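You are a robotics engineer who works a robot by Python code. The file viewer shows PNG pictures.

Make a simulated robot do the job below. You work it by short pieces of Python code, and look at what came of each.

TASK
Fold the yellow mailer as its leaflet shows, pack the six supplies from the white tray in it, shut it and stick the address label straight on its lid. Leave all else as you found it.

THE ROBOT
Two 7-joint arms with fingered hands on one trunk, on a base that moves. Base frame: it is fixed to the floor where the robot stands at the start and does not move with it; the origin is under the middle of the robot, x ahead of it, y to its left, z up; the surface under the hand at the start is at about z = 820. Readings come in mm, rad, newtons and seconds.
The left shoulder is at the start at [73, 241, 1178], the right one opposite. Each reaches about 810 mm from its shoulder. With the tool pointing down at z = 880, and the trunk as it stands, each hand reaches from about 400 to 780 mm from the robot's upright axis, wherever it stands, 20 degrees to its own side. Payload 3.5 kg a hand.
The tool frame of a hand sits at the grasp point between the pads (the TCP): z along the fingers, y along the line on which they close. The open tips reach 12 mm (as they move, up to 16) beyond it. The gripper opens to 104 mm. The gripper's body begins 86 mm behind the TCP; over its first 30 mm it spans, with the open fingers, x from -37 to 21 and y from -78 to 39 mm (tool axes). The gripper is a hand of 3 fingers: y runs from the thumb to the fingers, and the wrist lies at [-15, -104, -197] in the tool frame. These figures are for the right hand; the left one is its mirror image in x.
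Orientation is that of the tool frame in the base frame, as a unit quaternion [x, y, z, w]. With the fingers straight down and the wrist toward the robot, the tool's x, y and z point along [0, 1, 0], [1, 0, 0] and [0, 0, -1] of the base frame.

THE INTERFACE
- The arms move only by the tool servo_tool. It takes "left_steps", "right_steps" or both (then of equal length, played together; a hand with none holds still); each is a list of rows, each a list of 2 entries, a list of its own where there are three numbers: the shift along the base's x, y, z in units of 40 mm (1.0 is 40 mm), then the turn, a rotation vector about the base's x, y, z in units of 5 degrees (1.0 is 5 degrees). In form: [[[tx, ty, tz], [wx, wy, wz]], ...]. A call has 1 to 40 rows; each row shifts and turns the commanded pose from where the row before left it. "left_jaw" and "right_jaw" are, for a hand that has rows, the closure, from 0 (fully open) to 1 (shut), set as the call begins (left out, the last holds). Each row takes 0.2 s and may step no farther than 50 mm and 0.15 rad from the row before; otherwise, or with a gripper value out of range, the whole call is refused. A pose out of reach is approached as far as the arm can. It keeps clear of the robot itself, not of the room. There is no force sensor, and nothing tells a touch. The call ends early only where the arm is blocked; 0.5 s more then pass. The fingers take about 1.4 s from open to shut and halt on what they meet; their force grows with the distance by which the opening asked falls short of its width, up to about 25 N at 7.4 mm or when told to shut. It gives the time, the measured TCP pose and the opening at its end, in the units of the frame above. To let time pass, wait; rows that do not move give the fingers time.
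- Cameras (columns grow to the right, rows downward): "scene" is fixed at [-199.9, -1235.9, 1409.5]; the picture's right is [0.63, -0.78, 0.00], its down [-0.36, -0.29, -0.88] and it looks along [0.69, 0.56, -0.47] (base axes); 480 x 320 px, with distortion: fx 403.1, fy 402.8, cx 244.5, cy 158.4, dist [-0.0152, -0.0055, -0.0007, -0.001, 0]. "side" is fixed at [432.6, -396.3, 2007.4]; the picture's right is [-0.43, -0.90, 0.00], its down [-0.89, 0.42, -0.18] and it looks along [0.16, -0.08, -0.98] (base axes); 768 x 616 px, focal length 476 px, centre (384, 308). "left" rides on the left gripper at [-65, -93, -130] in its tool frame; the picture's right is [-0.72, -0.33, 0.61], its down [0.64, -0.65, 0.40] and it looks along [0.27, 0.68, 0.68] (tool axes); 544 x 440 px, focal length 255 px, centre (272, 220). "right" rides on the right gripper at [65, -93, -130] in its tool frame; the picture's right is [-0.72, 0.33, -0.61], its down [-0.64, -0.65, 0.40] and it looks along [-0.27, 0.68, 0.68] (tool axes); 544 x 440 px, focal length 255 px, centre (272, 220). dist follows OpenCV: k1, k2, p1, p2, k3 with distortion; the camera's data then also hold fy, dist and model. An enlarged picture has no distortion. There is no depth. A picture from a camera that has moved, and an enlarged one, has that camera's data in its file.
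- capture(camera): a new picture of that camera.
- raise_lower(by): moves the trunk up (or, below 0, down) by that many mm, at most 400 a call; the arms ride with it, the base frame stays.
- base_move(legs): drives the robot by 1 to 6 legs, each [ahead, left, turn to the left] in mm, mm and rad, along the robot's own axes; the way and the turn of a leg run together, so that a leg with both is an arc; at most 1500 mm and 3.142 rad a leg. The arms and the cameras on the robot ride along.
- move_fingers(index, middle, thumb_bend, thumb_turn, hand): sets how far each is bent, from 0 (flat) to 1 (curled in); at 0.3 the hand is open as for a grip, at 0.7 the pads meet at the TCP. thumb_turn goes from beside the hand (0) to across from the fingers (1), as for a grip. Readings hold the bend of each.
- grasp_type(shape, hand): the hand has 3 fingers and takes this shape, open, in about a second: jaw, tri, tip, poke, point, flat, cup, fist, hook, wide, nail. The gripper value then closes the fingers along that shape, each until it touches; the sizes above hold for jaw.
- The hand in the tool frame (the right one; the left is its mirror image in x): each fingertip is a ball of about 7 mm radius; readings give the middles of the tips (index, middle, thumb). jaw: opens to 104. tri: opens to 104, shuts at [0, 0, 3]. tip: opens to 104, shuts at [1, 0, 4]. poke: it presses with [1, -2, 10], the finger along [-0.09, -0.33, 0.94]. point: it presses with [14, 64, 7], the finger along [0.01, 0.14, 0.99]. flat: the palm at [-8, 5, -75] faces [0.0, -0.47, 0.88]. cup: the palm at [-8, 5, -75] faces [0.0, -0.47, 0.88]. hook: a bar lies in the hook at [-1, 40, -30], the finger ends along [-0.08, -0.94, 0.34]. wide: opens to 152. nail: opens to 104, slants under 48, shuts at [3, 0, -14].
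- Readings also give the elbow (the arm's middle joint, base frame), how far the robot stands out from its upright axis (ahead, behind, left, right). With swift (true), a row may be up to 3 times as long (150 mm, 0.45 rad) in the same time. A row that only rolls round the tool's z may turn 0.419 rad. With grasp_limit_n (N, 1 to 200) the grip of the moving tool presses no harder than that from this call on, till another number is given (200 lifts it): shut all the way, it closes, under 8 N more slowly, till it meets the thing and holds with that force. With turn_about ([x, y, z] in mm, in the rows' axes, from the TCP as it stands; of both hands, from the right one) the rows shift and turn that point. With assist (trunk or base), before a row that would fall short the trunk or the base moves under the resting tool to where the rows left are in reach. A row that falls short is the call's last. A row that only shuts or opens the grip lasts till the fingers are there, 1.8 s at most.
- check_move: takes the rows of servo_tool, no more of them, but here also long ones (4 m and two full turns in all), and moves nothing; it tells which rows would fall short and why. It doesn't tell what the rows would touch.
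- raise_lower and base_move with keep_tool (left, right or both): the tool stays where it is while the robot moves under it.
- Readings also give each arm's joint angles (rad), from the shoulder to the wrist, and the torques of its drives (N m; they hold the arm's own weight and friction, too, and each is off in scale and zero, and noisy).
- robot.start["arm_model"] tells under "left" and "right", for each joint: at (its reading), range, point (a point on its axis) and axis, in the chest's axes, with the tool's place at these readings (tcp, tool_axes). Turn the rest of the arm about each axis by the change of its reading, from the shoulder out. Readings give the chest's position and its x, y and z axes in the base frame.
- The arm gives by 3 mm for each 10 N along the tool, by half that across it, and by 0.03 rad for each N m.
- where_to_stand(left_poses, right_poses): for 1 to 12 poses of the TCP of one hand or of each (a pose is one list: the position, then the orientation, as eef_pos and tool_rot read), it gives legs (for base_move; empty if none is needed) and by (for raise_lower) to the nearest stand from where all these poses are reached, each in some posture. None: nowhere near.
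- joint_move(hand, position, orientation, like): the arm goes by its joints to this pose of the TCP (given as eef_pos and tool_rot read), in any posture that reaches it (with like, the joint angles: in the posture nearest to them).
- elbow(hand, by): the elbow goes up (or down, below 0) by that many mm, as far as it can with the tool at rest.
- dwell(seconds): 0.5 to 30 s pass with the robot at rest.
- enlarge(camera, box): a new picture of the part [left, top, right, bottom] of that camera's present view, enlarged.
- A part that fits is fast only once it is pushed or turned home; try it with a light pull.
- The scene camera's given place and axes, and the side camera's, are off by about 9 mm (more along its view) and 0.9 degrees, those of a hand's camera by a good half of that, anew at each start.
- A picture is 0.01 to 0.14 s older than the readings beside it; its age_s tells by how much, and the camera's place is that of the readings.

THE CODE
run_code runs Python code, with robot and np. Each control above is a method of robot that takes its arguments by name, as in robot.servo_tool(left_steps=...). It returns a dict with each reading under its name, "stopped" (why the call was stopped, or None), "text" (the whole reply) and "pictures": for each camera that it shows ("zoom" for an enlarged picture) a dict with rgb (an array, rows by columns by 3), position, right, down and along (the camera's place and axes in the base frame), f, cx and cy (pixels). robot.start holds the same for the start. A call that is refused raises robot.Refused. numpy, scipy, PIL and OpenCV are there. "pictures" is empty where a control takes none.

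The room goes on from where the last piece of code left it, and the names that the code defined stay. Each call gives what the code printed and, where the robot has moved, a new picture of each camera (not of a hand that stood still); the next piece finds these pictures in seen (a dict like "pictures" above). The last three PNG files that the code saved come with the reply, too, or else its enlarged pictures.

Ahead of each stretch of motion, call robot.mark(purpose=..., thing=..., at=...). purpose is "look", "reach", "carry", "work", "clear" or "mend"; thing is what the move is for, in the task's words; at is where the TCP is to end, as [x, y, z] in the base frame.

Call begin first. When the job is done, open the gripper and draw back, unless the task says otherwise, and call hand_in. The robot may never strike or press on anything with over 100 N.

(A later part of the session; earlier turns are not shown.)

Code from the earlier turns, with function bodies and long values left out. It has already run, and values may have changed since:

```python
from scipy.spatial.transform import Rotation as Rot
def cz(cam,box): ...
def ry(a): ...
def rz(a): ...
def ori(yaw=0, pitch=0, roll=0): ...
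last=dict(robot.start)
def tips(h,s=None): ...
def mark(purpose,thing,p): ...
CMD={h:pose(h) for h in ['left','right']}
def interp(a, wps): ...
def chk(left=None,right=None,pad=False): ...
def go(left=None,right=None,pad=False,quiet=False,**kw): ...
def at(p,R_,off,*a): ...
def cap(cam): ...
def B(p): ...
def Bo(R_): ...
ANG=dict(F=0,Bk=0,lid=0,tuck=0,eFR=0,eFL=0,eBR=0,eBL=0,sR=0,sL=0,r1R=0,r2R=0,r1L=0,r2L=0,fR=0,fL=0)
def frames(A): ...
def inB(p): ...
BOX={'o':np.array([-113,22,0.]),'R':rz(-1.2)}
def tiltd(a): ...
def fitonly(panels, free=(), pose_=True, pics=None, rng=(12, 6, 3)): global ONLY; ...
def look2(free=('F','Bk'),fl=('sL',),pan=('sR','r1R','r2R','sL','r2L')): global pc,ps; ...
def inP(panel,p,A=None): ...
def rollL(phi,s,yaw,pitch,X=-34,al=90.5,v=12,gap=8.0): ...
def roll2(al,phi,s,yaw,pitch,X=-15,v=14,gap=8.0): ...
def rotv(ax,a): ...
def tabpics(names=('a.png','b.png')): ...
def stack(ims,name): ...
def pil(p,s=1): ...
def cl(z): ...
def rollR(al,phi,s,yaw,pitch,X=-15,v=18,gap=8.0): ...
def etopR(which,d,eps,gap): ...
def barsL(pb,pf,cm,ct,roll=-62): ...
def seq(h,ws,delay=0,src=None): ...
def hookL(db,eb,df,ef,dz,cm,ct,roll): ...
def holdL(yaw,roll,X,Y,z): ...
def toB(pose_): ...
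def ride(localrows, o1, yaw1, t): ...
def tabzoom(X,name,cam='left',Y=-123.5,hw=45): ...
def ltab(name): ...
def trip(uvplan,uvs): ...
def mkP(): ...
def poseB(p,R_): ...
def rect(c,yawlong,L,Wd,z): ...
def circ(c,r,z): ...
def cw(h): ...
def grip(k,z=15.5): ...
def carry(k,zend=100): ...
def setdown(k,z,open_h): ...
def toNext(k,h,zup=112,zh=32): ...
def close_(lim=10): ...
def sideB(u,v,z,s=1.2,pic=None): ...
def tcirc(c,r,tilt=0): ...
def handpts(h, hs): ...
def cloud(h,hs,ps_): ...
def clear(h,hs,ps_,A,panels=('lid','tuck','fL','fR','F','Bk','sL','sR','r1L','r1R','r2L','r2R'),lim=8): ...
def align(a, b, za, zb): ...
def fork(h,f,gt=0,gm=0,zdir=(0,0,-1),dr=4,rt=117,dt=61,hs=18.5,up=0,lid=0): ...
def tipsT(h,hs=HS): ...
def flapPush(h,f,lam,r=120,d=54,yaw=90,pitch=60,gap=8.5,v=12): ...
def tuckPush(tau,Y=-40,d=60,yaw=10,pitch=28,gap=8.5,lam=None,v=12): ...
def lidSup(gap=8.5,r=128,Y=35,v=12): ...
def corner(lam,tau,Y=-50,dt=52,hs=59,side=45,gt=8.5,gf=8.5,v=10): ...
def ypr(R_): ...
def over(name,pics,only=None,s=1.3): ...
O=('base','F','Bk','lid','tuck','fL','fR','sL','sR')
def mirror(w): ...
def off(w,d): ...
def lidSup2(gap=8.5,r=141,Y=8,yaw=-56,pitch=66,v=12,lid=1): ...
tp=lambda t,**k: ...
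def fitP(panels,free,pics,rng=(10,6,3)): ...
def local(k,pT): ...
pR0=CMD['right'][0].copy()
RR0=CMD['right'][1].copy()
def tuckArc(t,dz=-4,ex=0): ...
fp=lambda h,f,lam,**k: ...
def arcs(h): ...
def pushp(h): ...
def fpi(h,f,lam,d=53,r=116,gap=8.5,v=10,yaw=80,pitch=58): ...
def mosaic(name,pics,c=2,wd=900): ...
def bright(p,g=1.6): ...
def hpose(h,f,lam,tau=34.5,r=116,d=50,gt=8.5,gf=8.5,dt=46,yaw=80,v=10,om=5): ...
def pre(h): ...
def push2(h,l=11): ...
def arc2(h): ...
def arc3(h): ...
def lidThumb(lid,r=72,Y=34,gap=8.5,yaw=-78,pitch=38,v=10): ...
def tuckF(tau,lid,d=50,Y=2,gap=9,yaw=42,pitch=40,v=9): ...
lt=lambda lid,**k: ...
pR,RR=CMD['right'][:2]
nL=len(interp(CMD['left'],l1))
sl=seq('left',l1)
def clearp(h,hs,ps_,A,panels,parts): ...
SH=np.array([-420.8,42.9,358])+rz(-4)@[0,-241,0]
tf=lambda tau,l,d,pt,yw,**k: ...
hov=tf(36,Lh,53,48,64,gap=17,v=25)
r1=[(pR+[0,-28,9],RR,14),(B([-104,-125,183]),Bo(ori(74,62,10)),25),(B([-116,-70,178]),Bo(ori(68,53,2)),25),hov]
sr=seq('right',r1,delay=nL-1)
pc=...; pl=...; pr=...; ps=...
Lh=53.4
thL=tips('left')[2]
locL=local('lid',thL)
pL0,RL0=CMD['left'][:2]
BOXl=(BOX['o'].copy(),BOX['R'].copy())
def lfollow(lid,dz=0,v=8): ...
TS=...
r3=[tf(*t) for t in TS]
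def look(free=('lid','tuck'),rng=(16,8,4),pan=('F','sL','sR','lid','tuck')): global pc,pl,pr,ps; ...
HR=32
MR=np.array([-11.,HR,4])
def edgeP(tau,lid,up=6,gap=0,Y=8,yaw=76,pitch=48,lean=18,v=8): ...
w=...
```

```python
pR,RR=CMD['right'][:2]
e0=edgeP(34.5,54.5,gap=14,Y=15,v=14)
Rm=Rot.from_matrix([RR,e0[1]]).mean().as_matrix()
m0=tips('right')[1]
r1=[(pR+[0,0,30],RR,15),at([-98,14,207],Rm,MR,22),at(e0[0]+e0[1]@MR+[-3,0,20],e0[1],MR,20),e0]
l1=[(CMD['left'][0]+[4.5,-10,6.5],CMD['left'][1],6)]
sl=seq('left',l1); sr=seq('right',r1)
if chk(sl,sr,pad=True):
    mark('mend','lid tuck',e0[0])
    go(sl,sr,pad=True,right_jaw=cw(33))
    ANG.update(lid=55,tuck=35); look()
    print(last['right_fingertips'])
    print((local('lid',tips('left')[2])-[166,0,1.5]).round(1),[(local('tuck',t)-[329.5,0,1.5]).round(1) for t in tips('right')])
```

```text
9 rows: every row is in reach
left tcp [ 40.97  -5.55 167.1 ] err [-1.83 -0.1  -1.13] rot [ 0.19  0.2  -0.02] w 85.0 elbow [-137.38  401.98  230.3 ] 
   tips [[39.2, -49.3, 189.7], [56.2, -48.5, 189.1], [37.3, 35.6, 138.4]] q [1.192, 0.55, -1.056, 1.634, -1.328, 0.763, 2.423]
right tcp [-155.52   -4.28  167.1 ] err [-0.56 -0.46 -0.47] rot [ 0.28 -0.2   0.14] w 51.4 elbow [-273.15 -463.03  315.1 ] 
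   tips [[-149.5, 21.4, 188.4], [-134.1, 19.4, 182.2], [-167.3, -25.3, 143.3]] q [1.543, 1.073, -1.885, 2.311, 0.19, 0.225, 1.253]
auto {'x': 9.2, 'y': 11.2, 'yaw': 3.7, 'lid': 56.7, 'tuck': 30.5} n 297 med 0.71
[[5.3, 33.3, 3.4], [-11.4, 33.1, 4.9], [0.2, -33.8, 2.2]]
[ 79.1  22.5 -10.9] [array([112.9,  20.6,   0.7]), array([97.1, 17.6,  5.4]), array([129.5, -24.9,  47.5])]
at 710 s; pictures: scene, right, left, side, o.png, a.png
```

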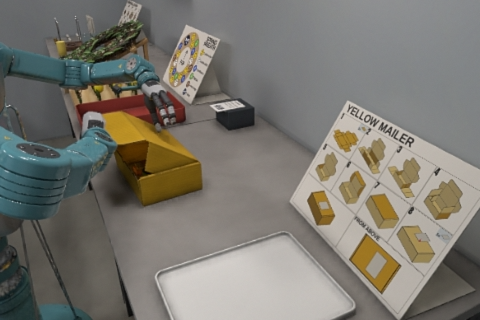

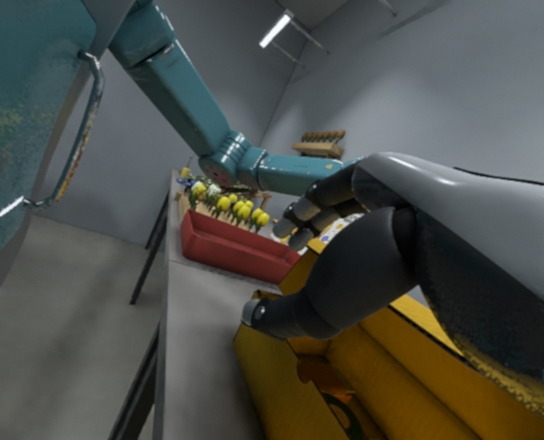

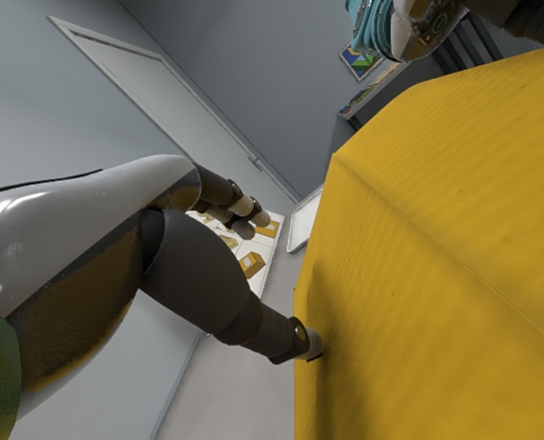

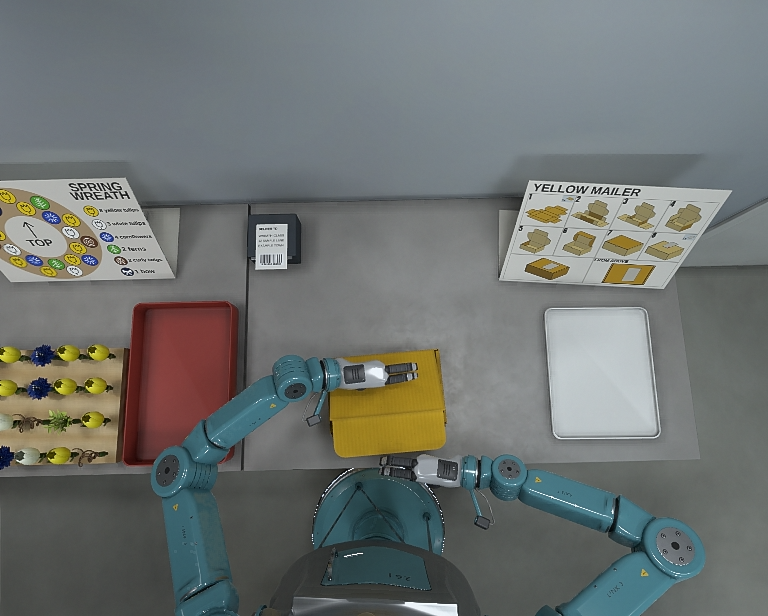

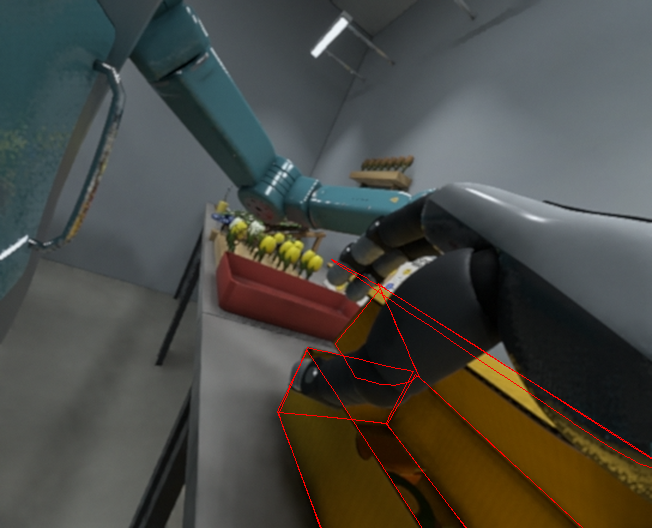

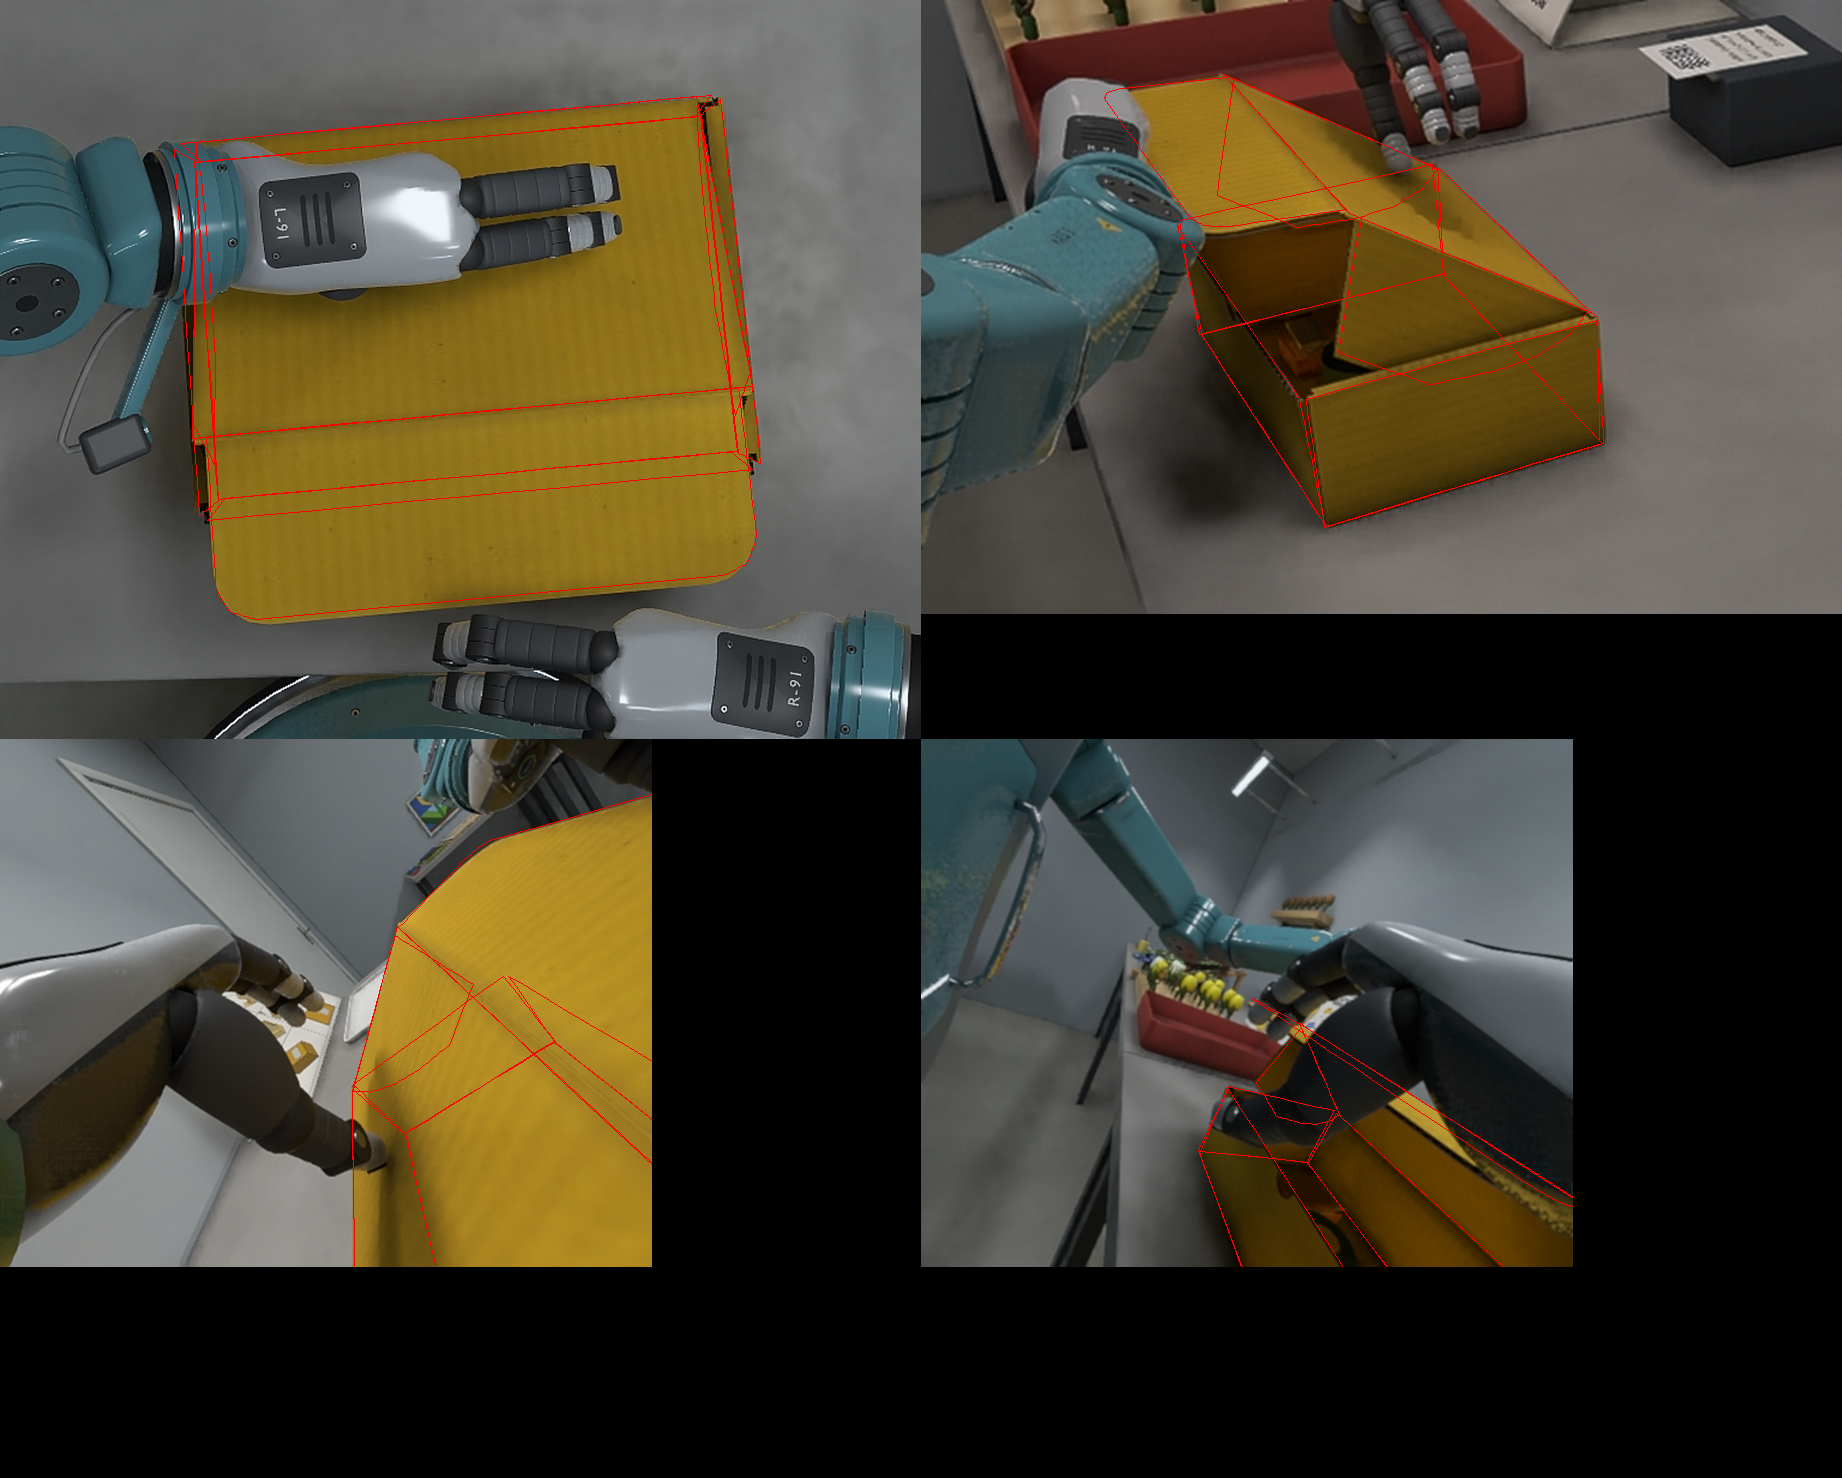

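```python
MR=np.array([-11.4,33.1,4.9]); HR=33
BOX['o']=np.array([8.3,11.6,0]); BOX['R']=rz(3.7); Lh=56.5
ep=lambda tau,l,ln=18,**k: edgeP(tau,l,**dict(dict(Y=16,lean=ln,yaw=74,up=6.5),**k))
r3=[ep(31,Lh,gap=3,v=8),ep(31,Lh,gap=-1.5,v=4),ep(40,Lh,gap=-2.5,v=6),ep(52,Lh,gap=-2.5,v=7),ep(62,Lh,gap=-2.5,v=7)]
mark('work','lid tuck',ep(104,Lh,14)[0])
go(None,r3)
ANG.update(lid=57,tuck=60); look()
print((local('lid',tips('left')[2])-[166,0,1.5]).round(1),[(local('tuck',t)-[329.5,0,1.5]).round(1) for t in tips('right')])
```

```text
right tcp [-137.45   -4.6   125.5 ] err [-0.78 -1.17  0.93] rot [ 0.1  -0.37  0.35] w 51.3 elbow [-269.3  -449.07  289.2 ] 
   tips [[-130.8, 21.2, 146.4], [-116.5, 17.8, 140.8], [-149.7, -25.6, 101.9]] q [1.395, 1.023, -1.829, 2.197, 0.182, 0.239, 1.169]
auto {'x': 14.4, 'y': 11.5, 'yaw': 4.2, 'lid': 58.3, 'tuck': 54.0} n 276 med 0.71
[ 84.   22.5 -10.8] [array([100.3,  20.2,  -5.7]), array([89. , 15.8,  4.4]), array([136.4, -25.1,  28.6])]
at 712 s; pictures: scene, right, side, o.png, a.png
```

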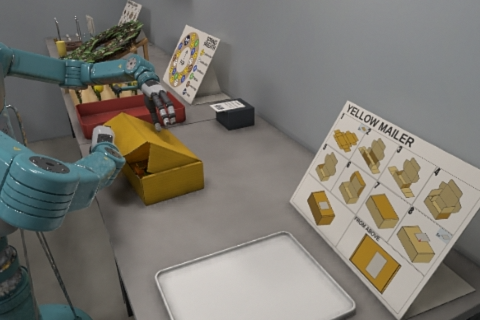

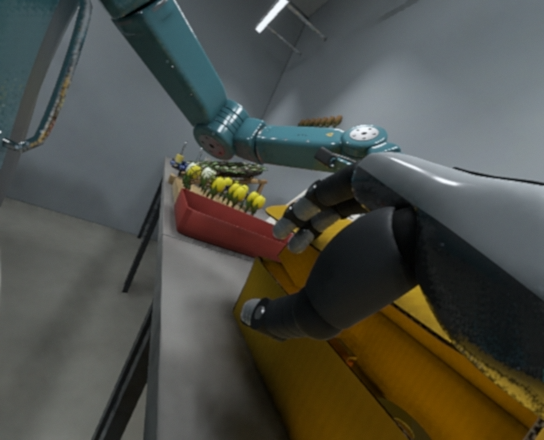

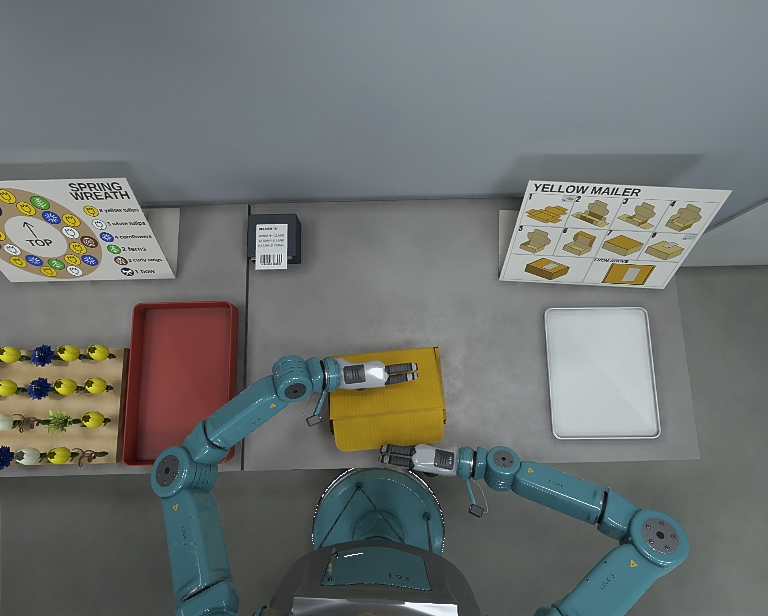

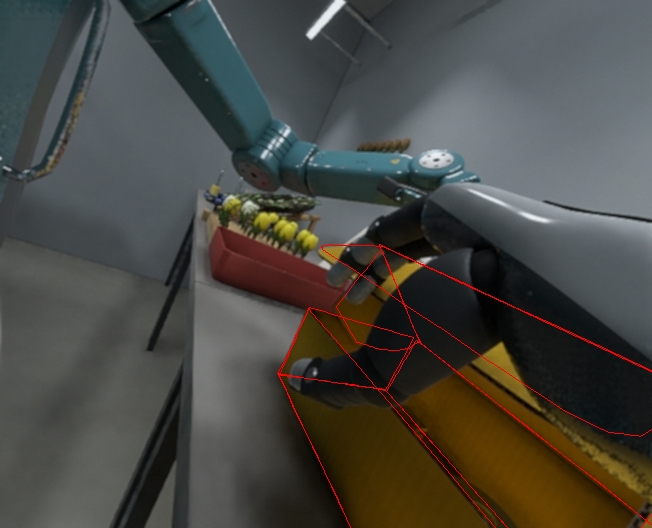

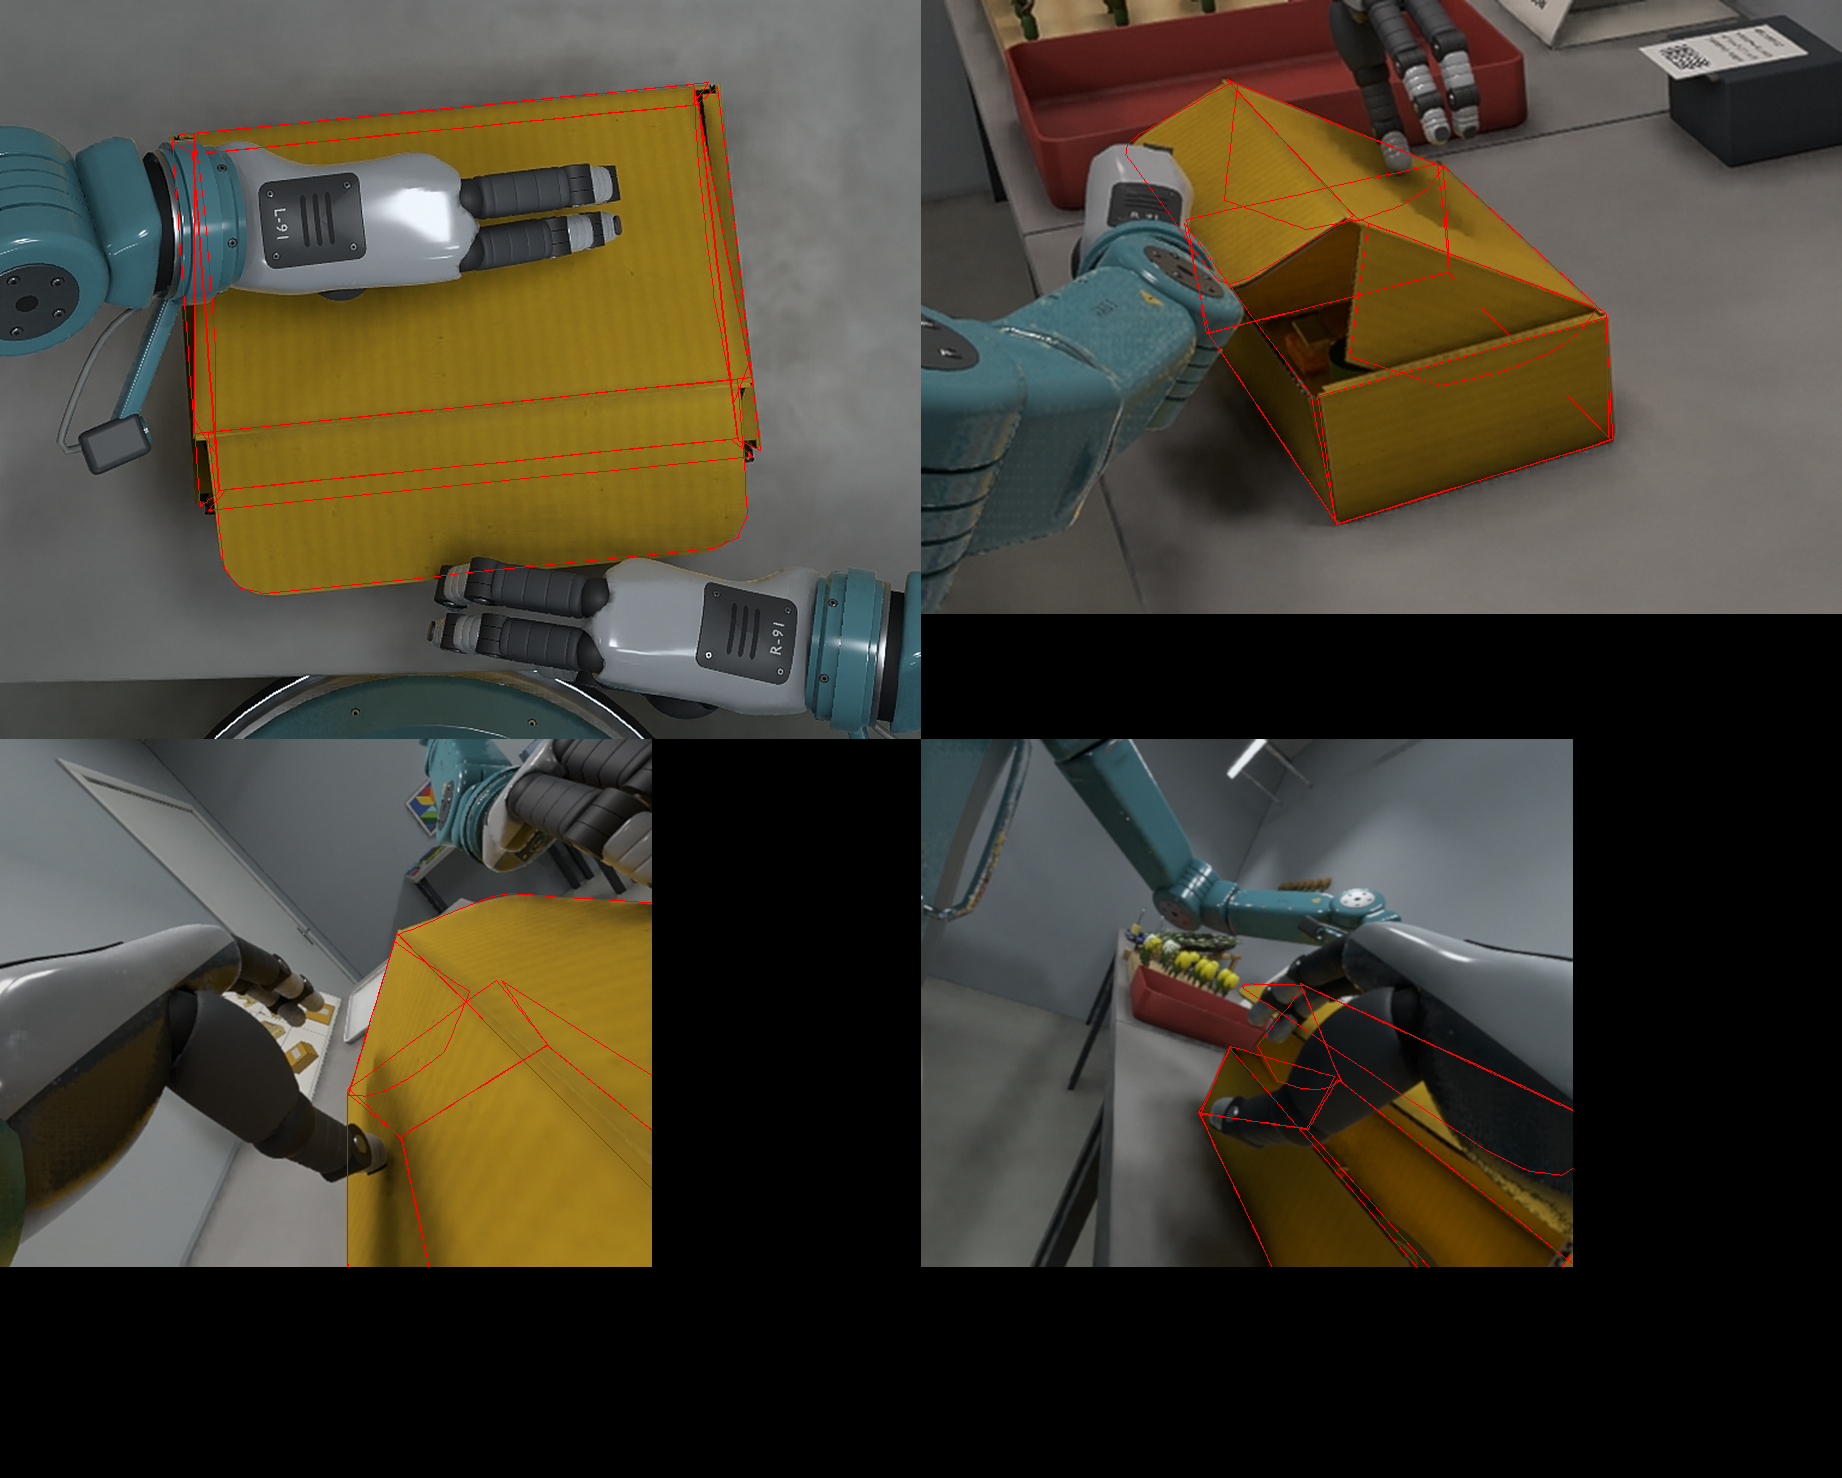

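```python
def edgeB(lid,tau): return B((frames(dict(ANG,lid=lid,tuck=tau))['tuck']@[406,16,1.5,1])[:3])
def anchor():
    global E0,pR0,RR0,thL,locL,pL0,RL0,BOXl,mid0
    E0=edgeB(ANG['lid'],ANG['tuck']); pR0,RR0=CMD['right'][:2]; mid0=pR0+RR0@MR
    thL=tips('left')[2]; locL=local('lid',thL); pL0,RL0=CMD['left'][:2]; BOXl=(BOX['o'].copy(),BOX['R'].copy())
def efollow(lid,tau,dx=0,dl=0,v=7):
    R_=Bo(ry(-dl)@BOX['R'].T@RR0); c=mid0+[0,0,7]+edgeB(lid,tau)-E0+BOX['R']@[dx,0,0]
    return (c-R_@(MR+RR0.T@[0,0,7]),R_,v)
anchor()
r3=[efollow(57.5,66,.5),efollow(56.5,78,1),efollow(56,88,1,1)]
go([lfollow(56.5)],r3)
ANG.update(lid=57,tuck=85); look()
print((local('lid',tips('left')[2])-[166,0,1.5]).round(1),[(local('tuck',t)-[329.5,0,1.5]).round(1) for t in tips('right')],'edge',inB(edgeB(ANG['lid'],ANG['tuck'])),inB(tips('right')[1]))
```

```text
left tcp [ 43.8   -4.04 171.  ] err [-0.81  1.28  0.77] rot [ 0.36 -0.02 -0.07] w 85.5 elbow [-133.56  402.3   233.3 ] 
   tips [[41.9, -47.8, 193.5], [58.9, -47.0, 192.9], [41.5, 35.9, 142.4]] q [1.201, 0.546, -1.052, 1.621, -1.321, 0.773, 2.414]
right tcp [-108.98   -0.5    96.2 ] err [-1.84  0.79  0.57] rot [ 0.33 -0.33  0.29] w 50.9 elbow [-251.08 -434.81  272.4 ] 
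   tips [[-102.6, 25.2, 117.4], [-88.3, 21.8, 111.9], [-120.9, -21.4, 72.3]] q [1.325, 0.937, -1.798, 2.028, 0.182, 0.323, 1.129]
auto {'x': 48.7, 'y': 15.8, 'yaw': 5.0, 'lid': 65.8, 'tuck': 54.6} n 248 med 0.73
[109.5  20.6 -11. ] [array([99.2, 22.5, -7.9]), array([89.3, 17.9,  3.5]), array([139.9, -22.3,  21.5])] edge [-126.2    16.    121.01] [-135.89   17.88  111.94]
at 715 s; pictures: scene, right, side, o.png, a.png
```

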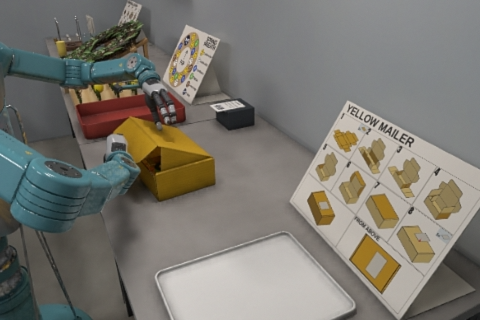

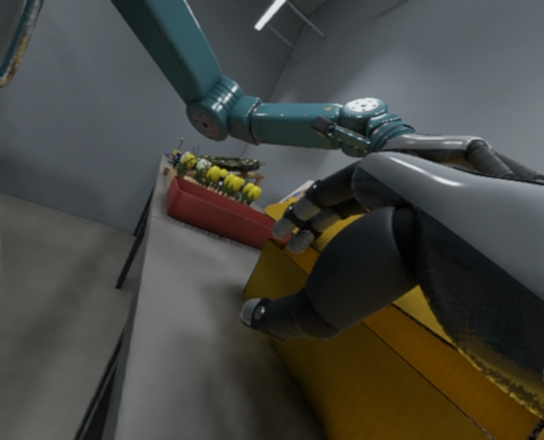

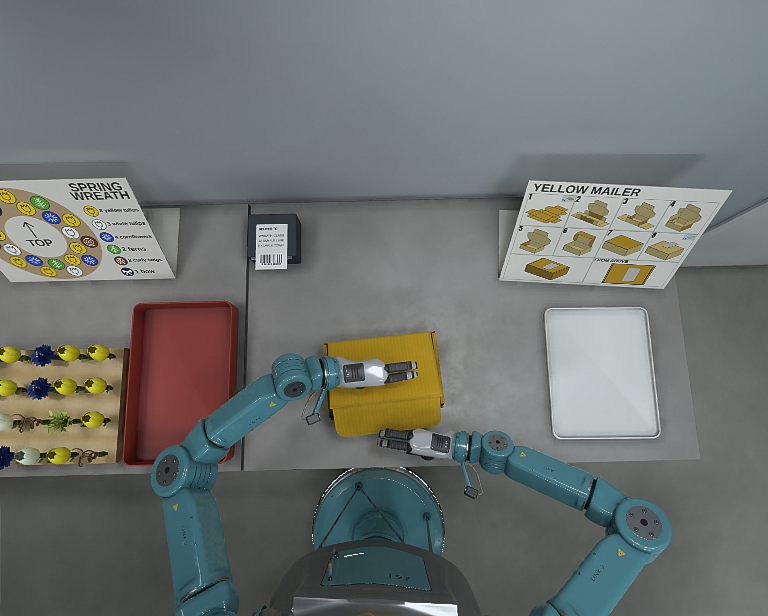

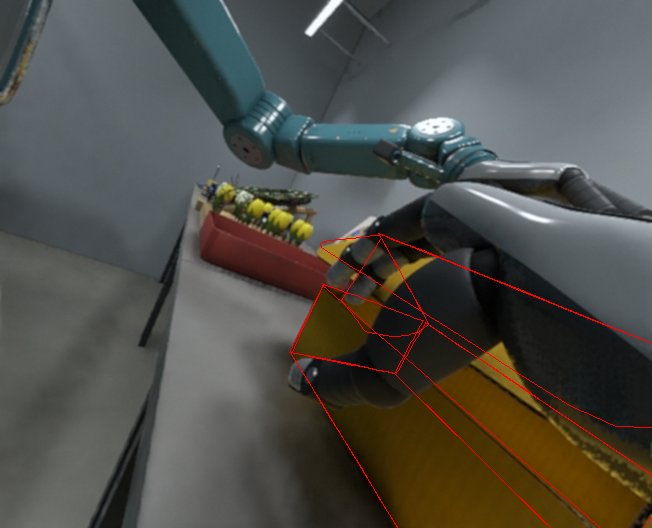

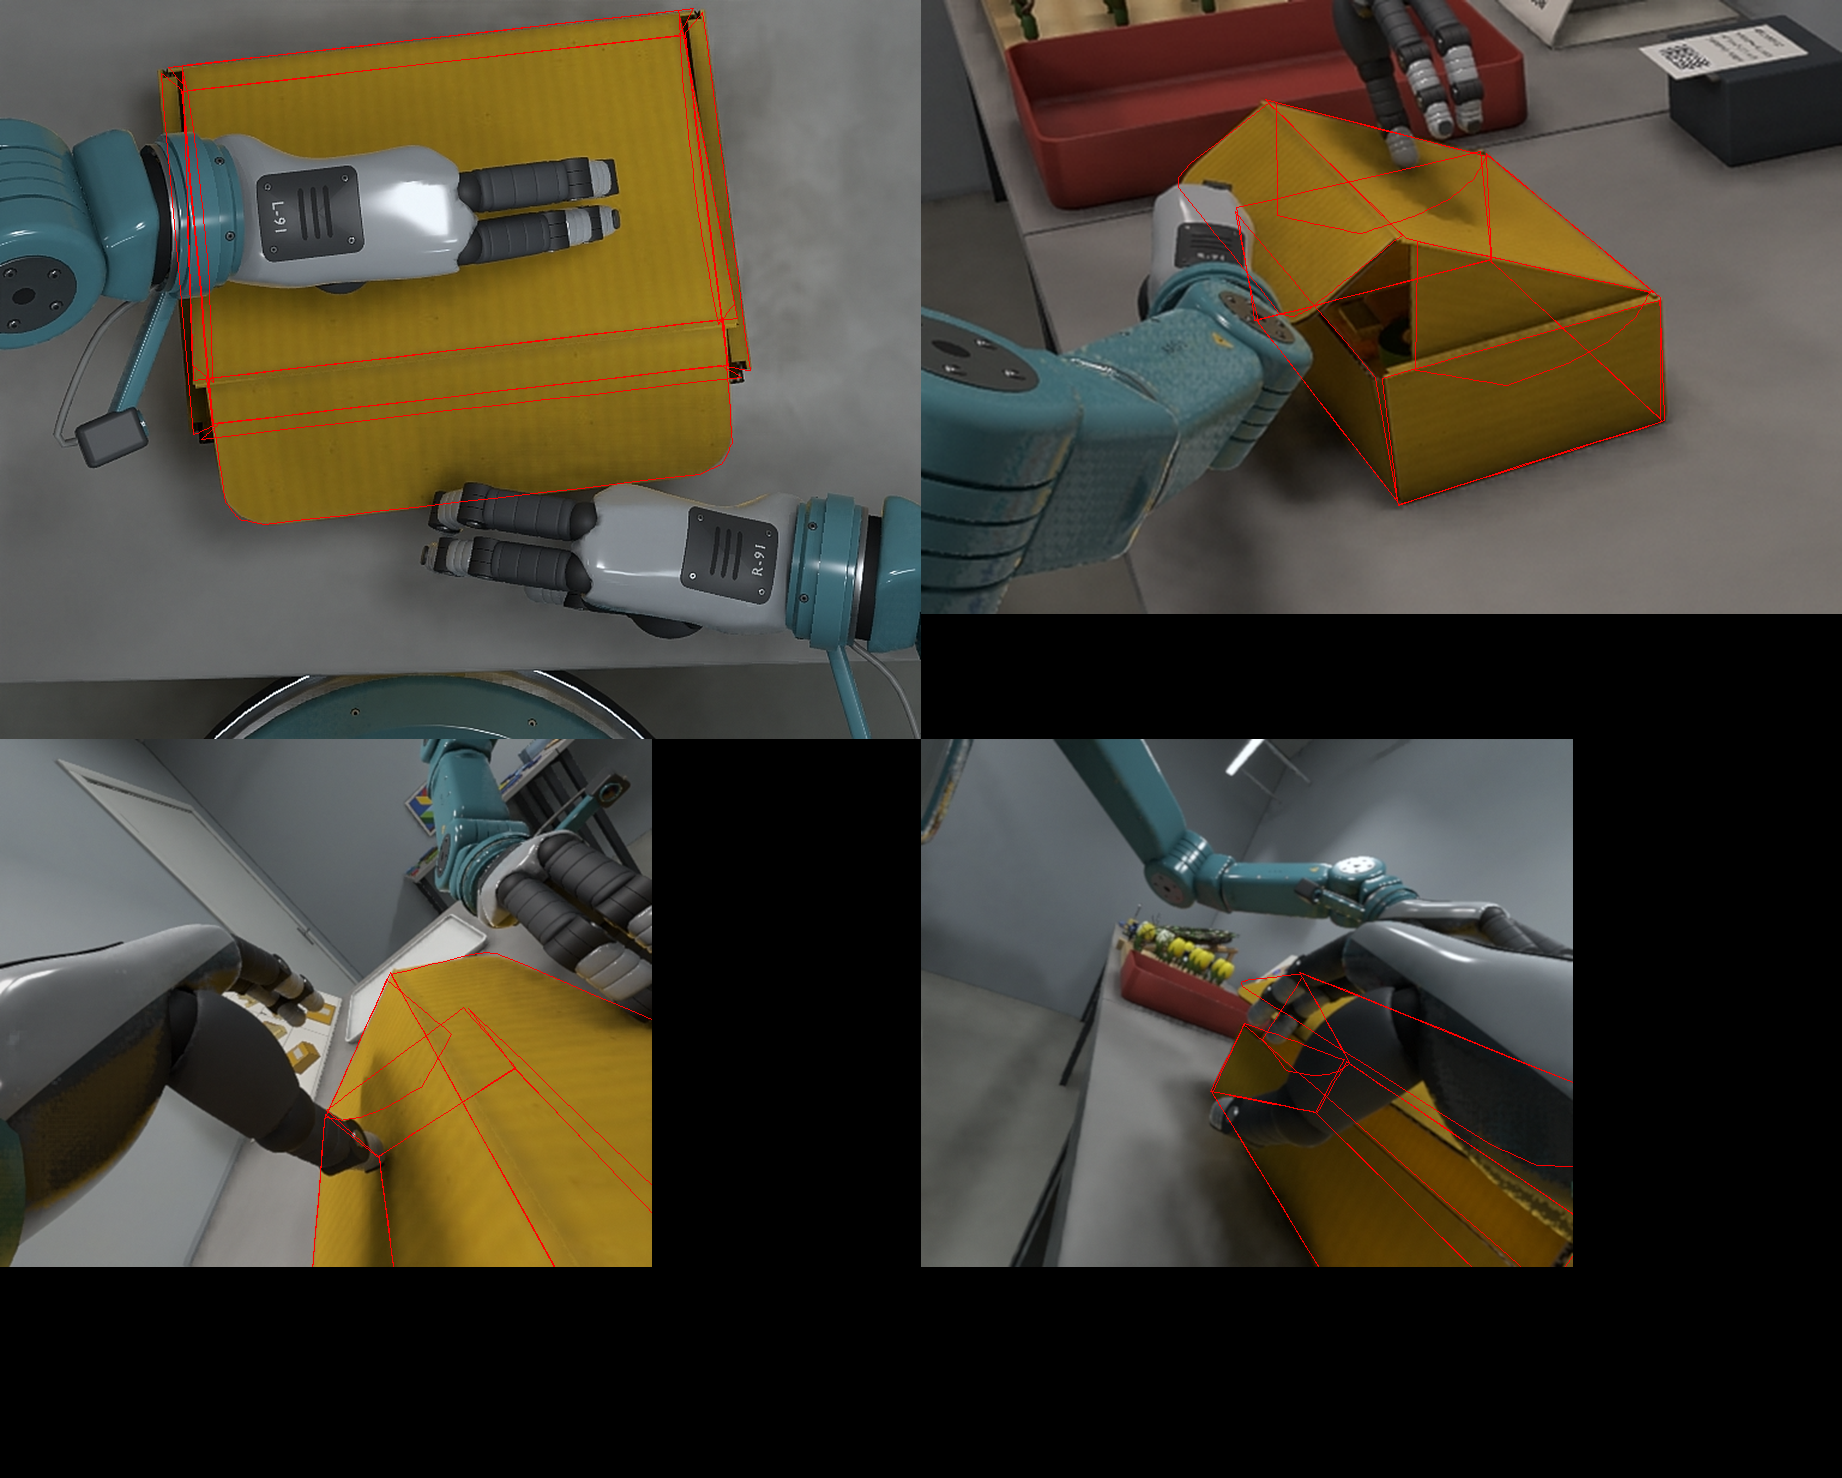

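```python
BOX['o']=np.array([48.2,15.8,0]); BOX['R']=rz(5.0)
RLk=CMD['left'][1]; THL=np.array(last['left_fingertips'][2]); print(THL)
def lth(lid,r=30,Y=19,gap=10.8,dz=0,v=10):
    q=B((frames(dict(ANG,lid=lid))['lid']@[166+r,Y,1.5-gap,1])[:3]); return (q+[0,0,dz]-RLk@np.array([0,-49.8,2.8]),RLk,v)
l0=ANG['lid']
l1=[lth(l0,r=108,Y=21,gap=19,v=9),lth(l0,r=30,gap=20,v=28),lth(l0,v=6),lth(l0,dz=-5,v=3)]
print(clearp('left',49,l1[-1][:2],dict(ANG,lid=55),('lid','fL','tuck'),('thm','body','cam','idx','mid')))
if chk(l1):
    mark('mend','mailer',l1[-1][0])
    go(l1)
    look(rng=(10,6,3))
    print((local('lid',tips('left')[2])-[166,0,1.5]).round(1),[(local('tuck',t)-[329.5,0,1.5]).round(1) for t in tips('right')],'edge',inB(edgeB(ANG['lid'],ANG['tuck'])),inB(tips('right')[1]))
```

```text
[  1.7 -49.    3.4]
{'lid/thm': -7, 'lid/cam': 9, 'fL/cam': 10, 'tuck/cam': 22}
9 rows: every row is in reach
left tcp [116.93   1.22 136.7 ] err [0.95 1.31 6.39] rot [ 0.63 -0.06 -0.03] w 83.2 elbow [-119.23  351.67  230.9 ] 
   tips [[115.0, -42.7, 159.0], [132.0, -41.9, 158.4], [113.8, 40.1, 109.2]] q [1.22, 0.368, -0.99, 1.162, -1.185, 0.923, 2.066]
auto {'x': 55.4, 'y': 17.0, 'yaw': 4.5, 'lid': 67.3, 'tuck': 44.8} n 190 med 0.87
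[ 35.8  18.4 -11.7] [array([103.4,  21. ,   1.3]), array([92. , 16.5, 11.1]), array([139. , -24.4,  35.9])] edge [-132.59   16.    127.17] [-143.44   16.5   111.48]
at 717 s; pictures: scene, left, side, o.png, a.png
```

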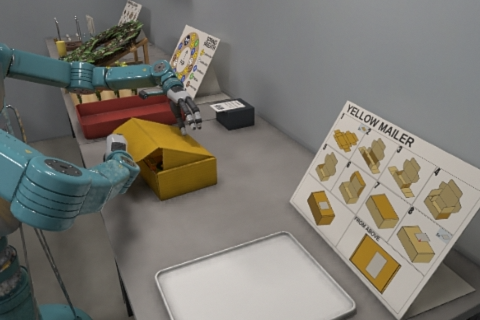

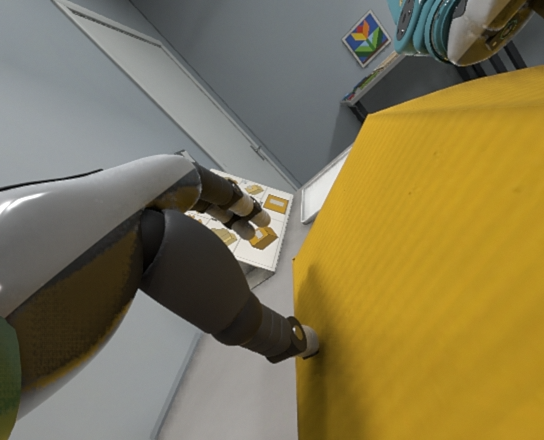

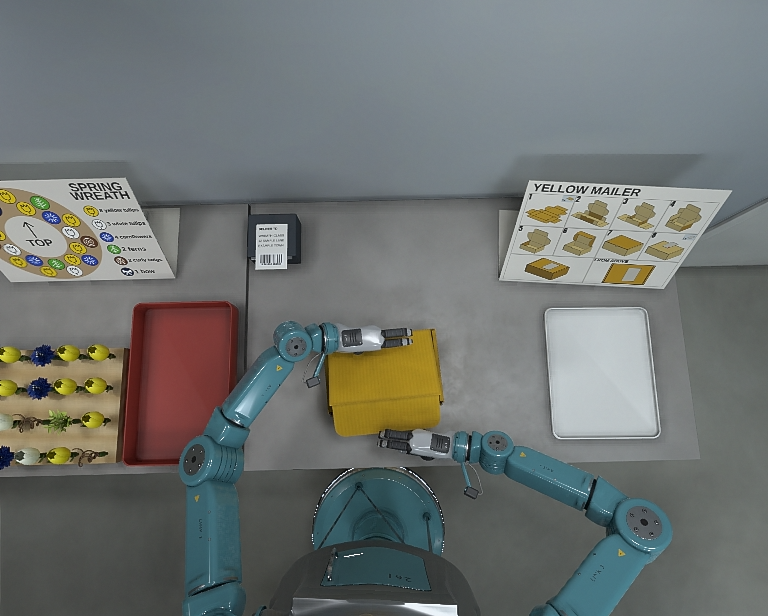

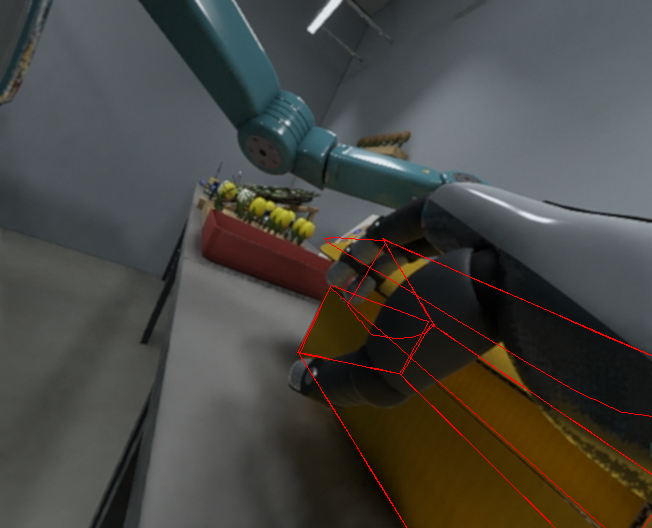

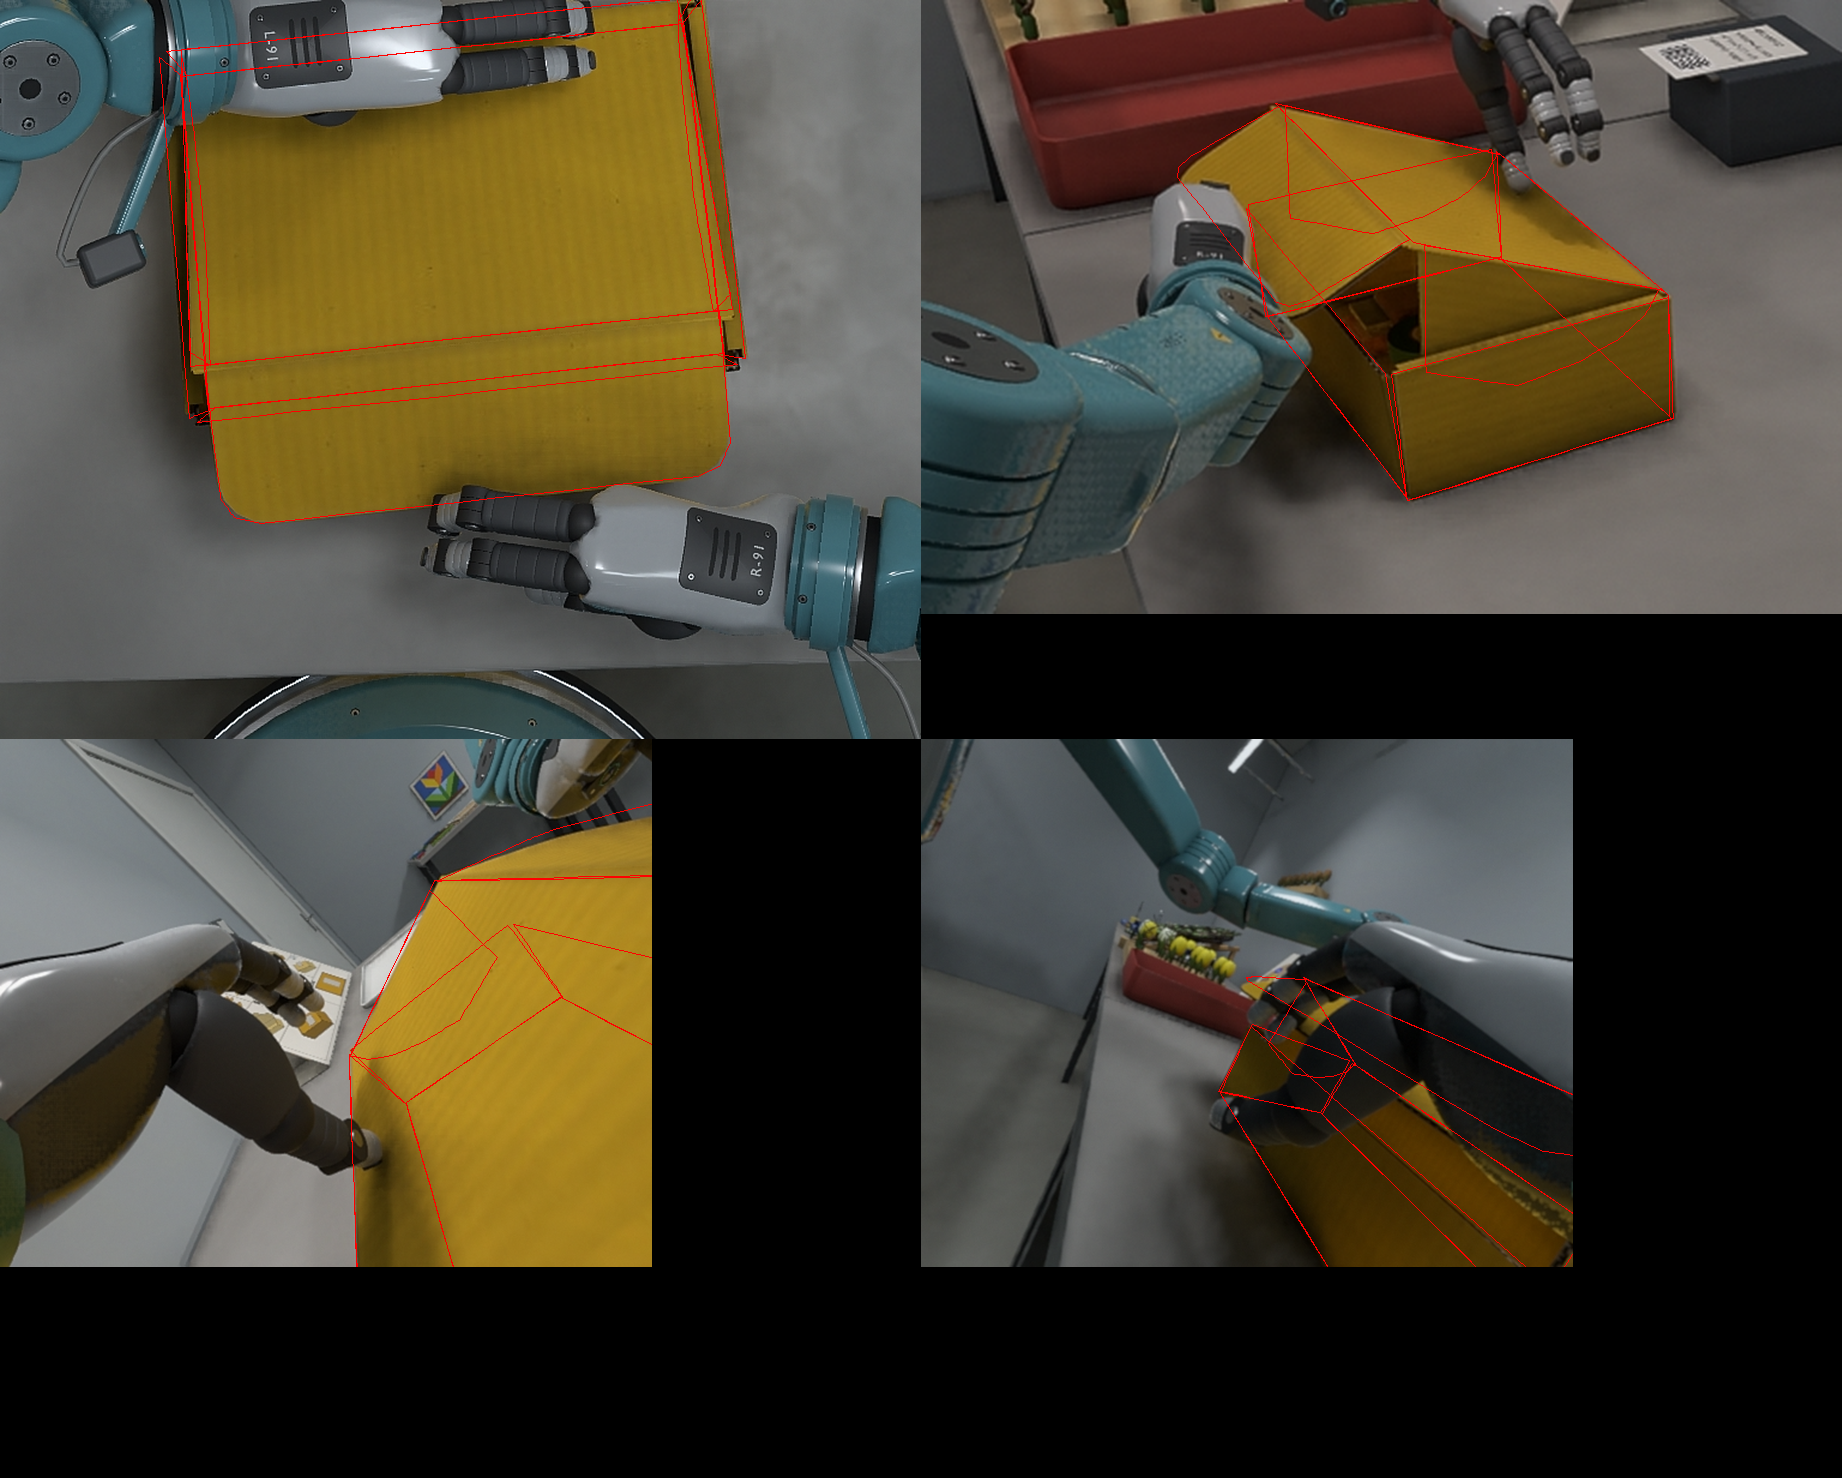

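```python
ANG.update(lid=67.6,tuck=48.5)
anchor(); print(inB(E0))
for l,t in ((63.5,63),(60.5,77),(58.5,92),(57.5,105)): print(l,t,inB(edgeB(l,t)))
mark('work','lid tuck',efollow(57.5,105)[0])
go([lfollow(61,dz=-0.5)],[efollow(63.5,63),efollow(60.5,77)])
def look(free=('lid','tuck'),rng=(16,8,4),pan=('F','sL','sR','lid','tuck')):
    global pc,ps,pl,pr
    pc=cz('scene',[95,90,235,220]); ps=cz('side',[290,310,480,460]); pl=cap('left'); pr=cap('right')
    fitonly(pan,free,pics=[ps,pc,pl,pr],rng=rng)
    over('a.png',[ps,pc,pl,pr],O,1.2)
    print((local('lid',tips('left')[2])-[166,0,1.5]).round(1),[(local('tuck',t)-[329.5,0,1.5]).round(1) for t in tips('right')],'edge',inB(edgeB(ANG['lid'],ANG['tuck'])),inB(tips('right')[1]))
ANG.update(lid=61,tuck=75); look()
```

```text
[-130.96   16.    121.39]
63.5 63 [-118.98   16.    119.68]
60.5 77 [-105.3    16.    115.75]
58.5 92 [-88.63  16.   109.78]
57.5 105 [-72.64  16.   105.14]
left tcp [120.21   0.52 139.4 ] err [1.11 0.37 6.61] rot [ 0.53 -0.09 -0.03] w 85.3 elbow [-116.86  346.71  233.8 ] 
   tips [[118.3, -43.3, 161.7], [135.3, -42.5, 161.2], [115.2, 39.8, 111.0]] q [1.229, 0.36, -0.986, 1.14, -1.178, 0.934, 2.056]
right tcp [-84.     1.12  89.8 ] err [-2.44  0.38 -0.2 ] rot [-0.27 -0.11  0.6 ] w 51.4 elbow [-234.95 -425.35  273.3 ] 
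   tips [[-77.7, 27.1, 110.7], [-63.3, 23.7, 105.2], [-95.9, -20.1, 66.2]] q [1.358, 0.876, -1.817, 1.918, 0.178, 0.374, 1.164]
auto {'x': 55.8, 'y': 16.6, 'yaw': 4.4, 'lid': 60.8, 'tuck': 72.2} n 244 med 0.84
[37.1 18.5 -9.6] [array([99.4, 20.7, -7.9]), array([92.2, 16.3,  5.4]), array([144.8, -24.9,  11.8])] edge [-109.82   16.    119.54] [-118.27   16.26  105.23]
at 718 s; pictures: scene, right, side, o.png, a.png
```

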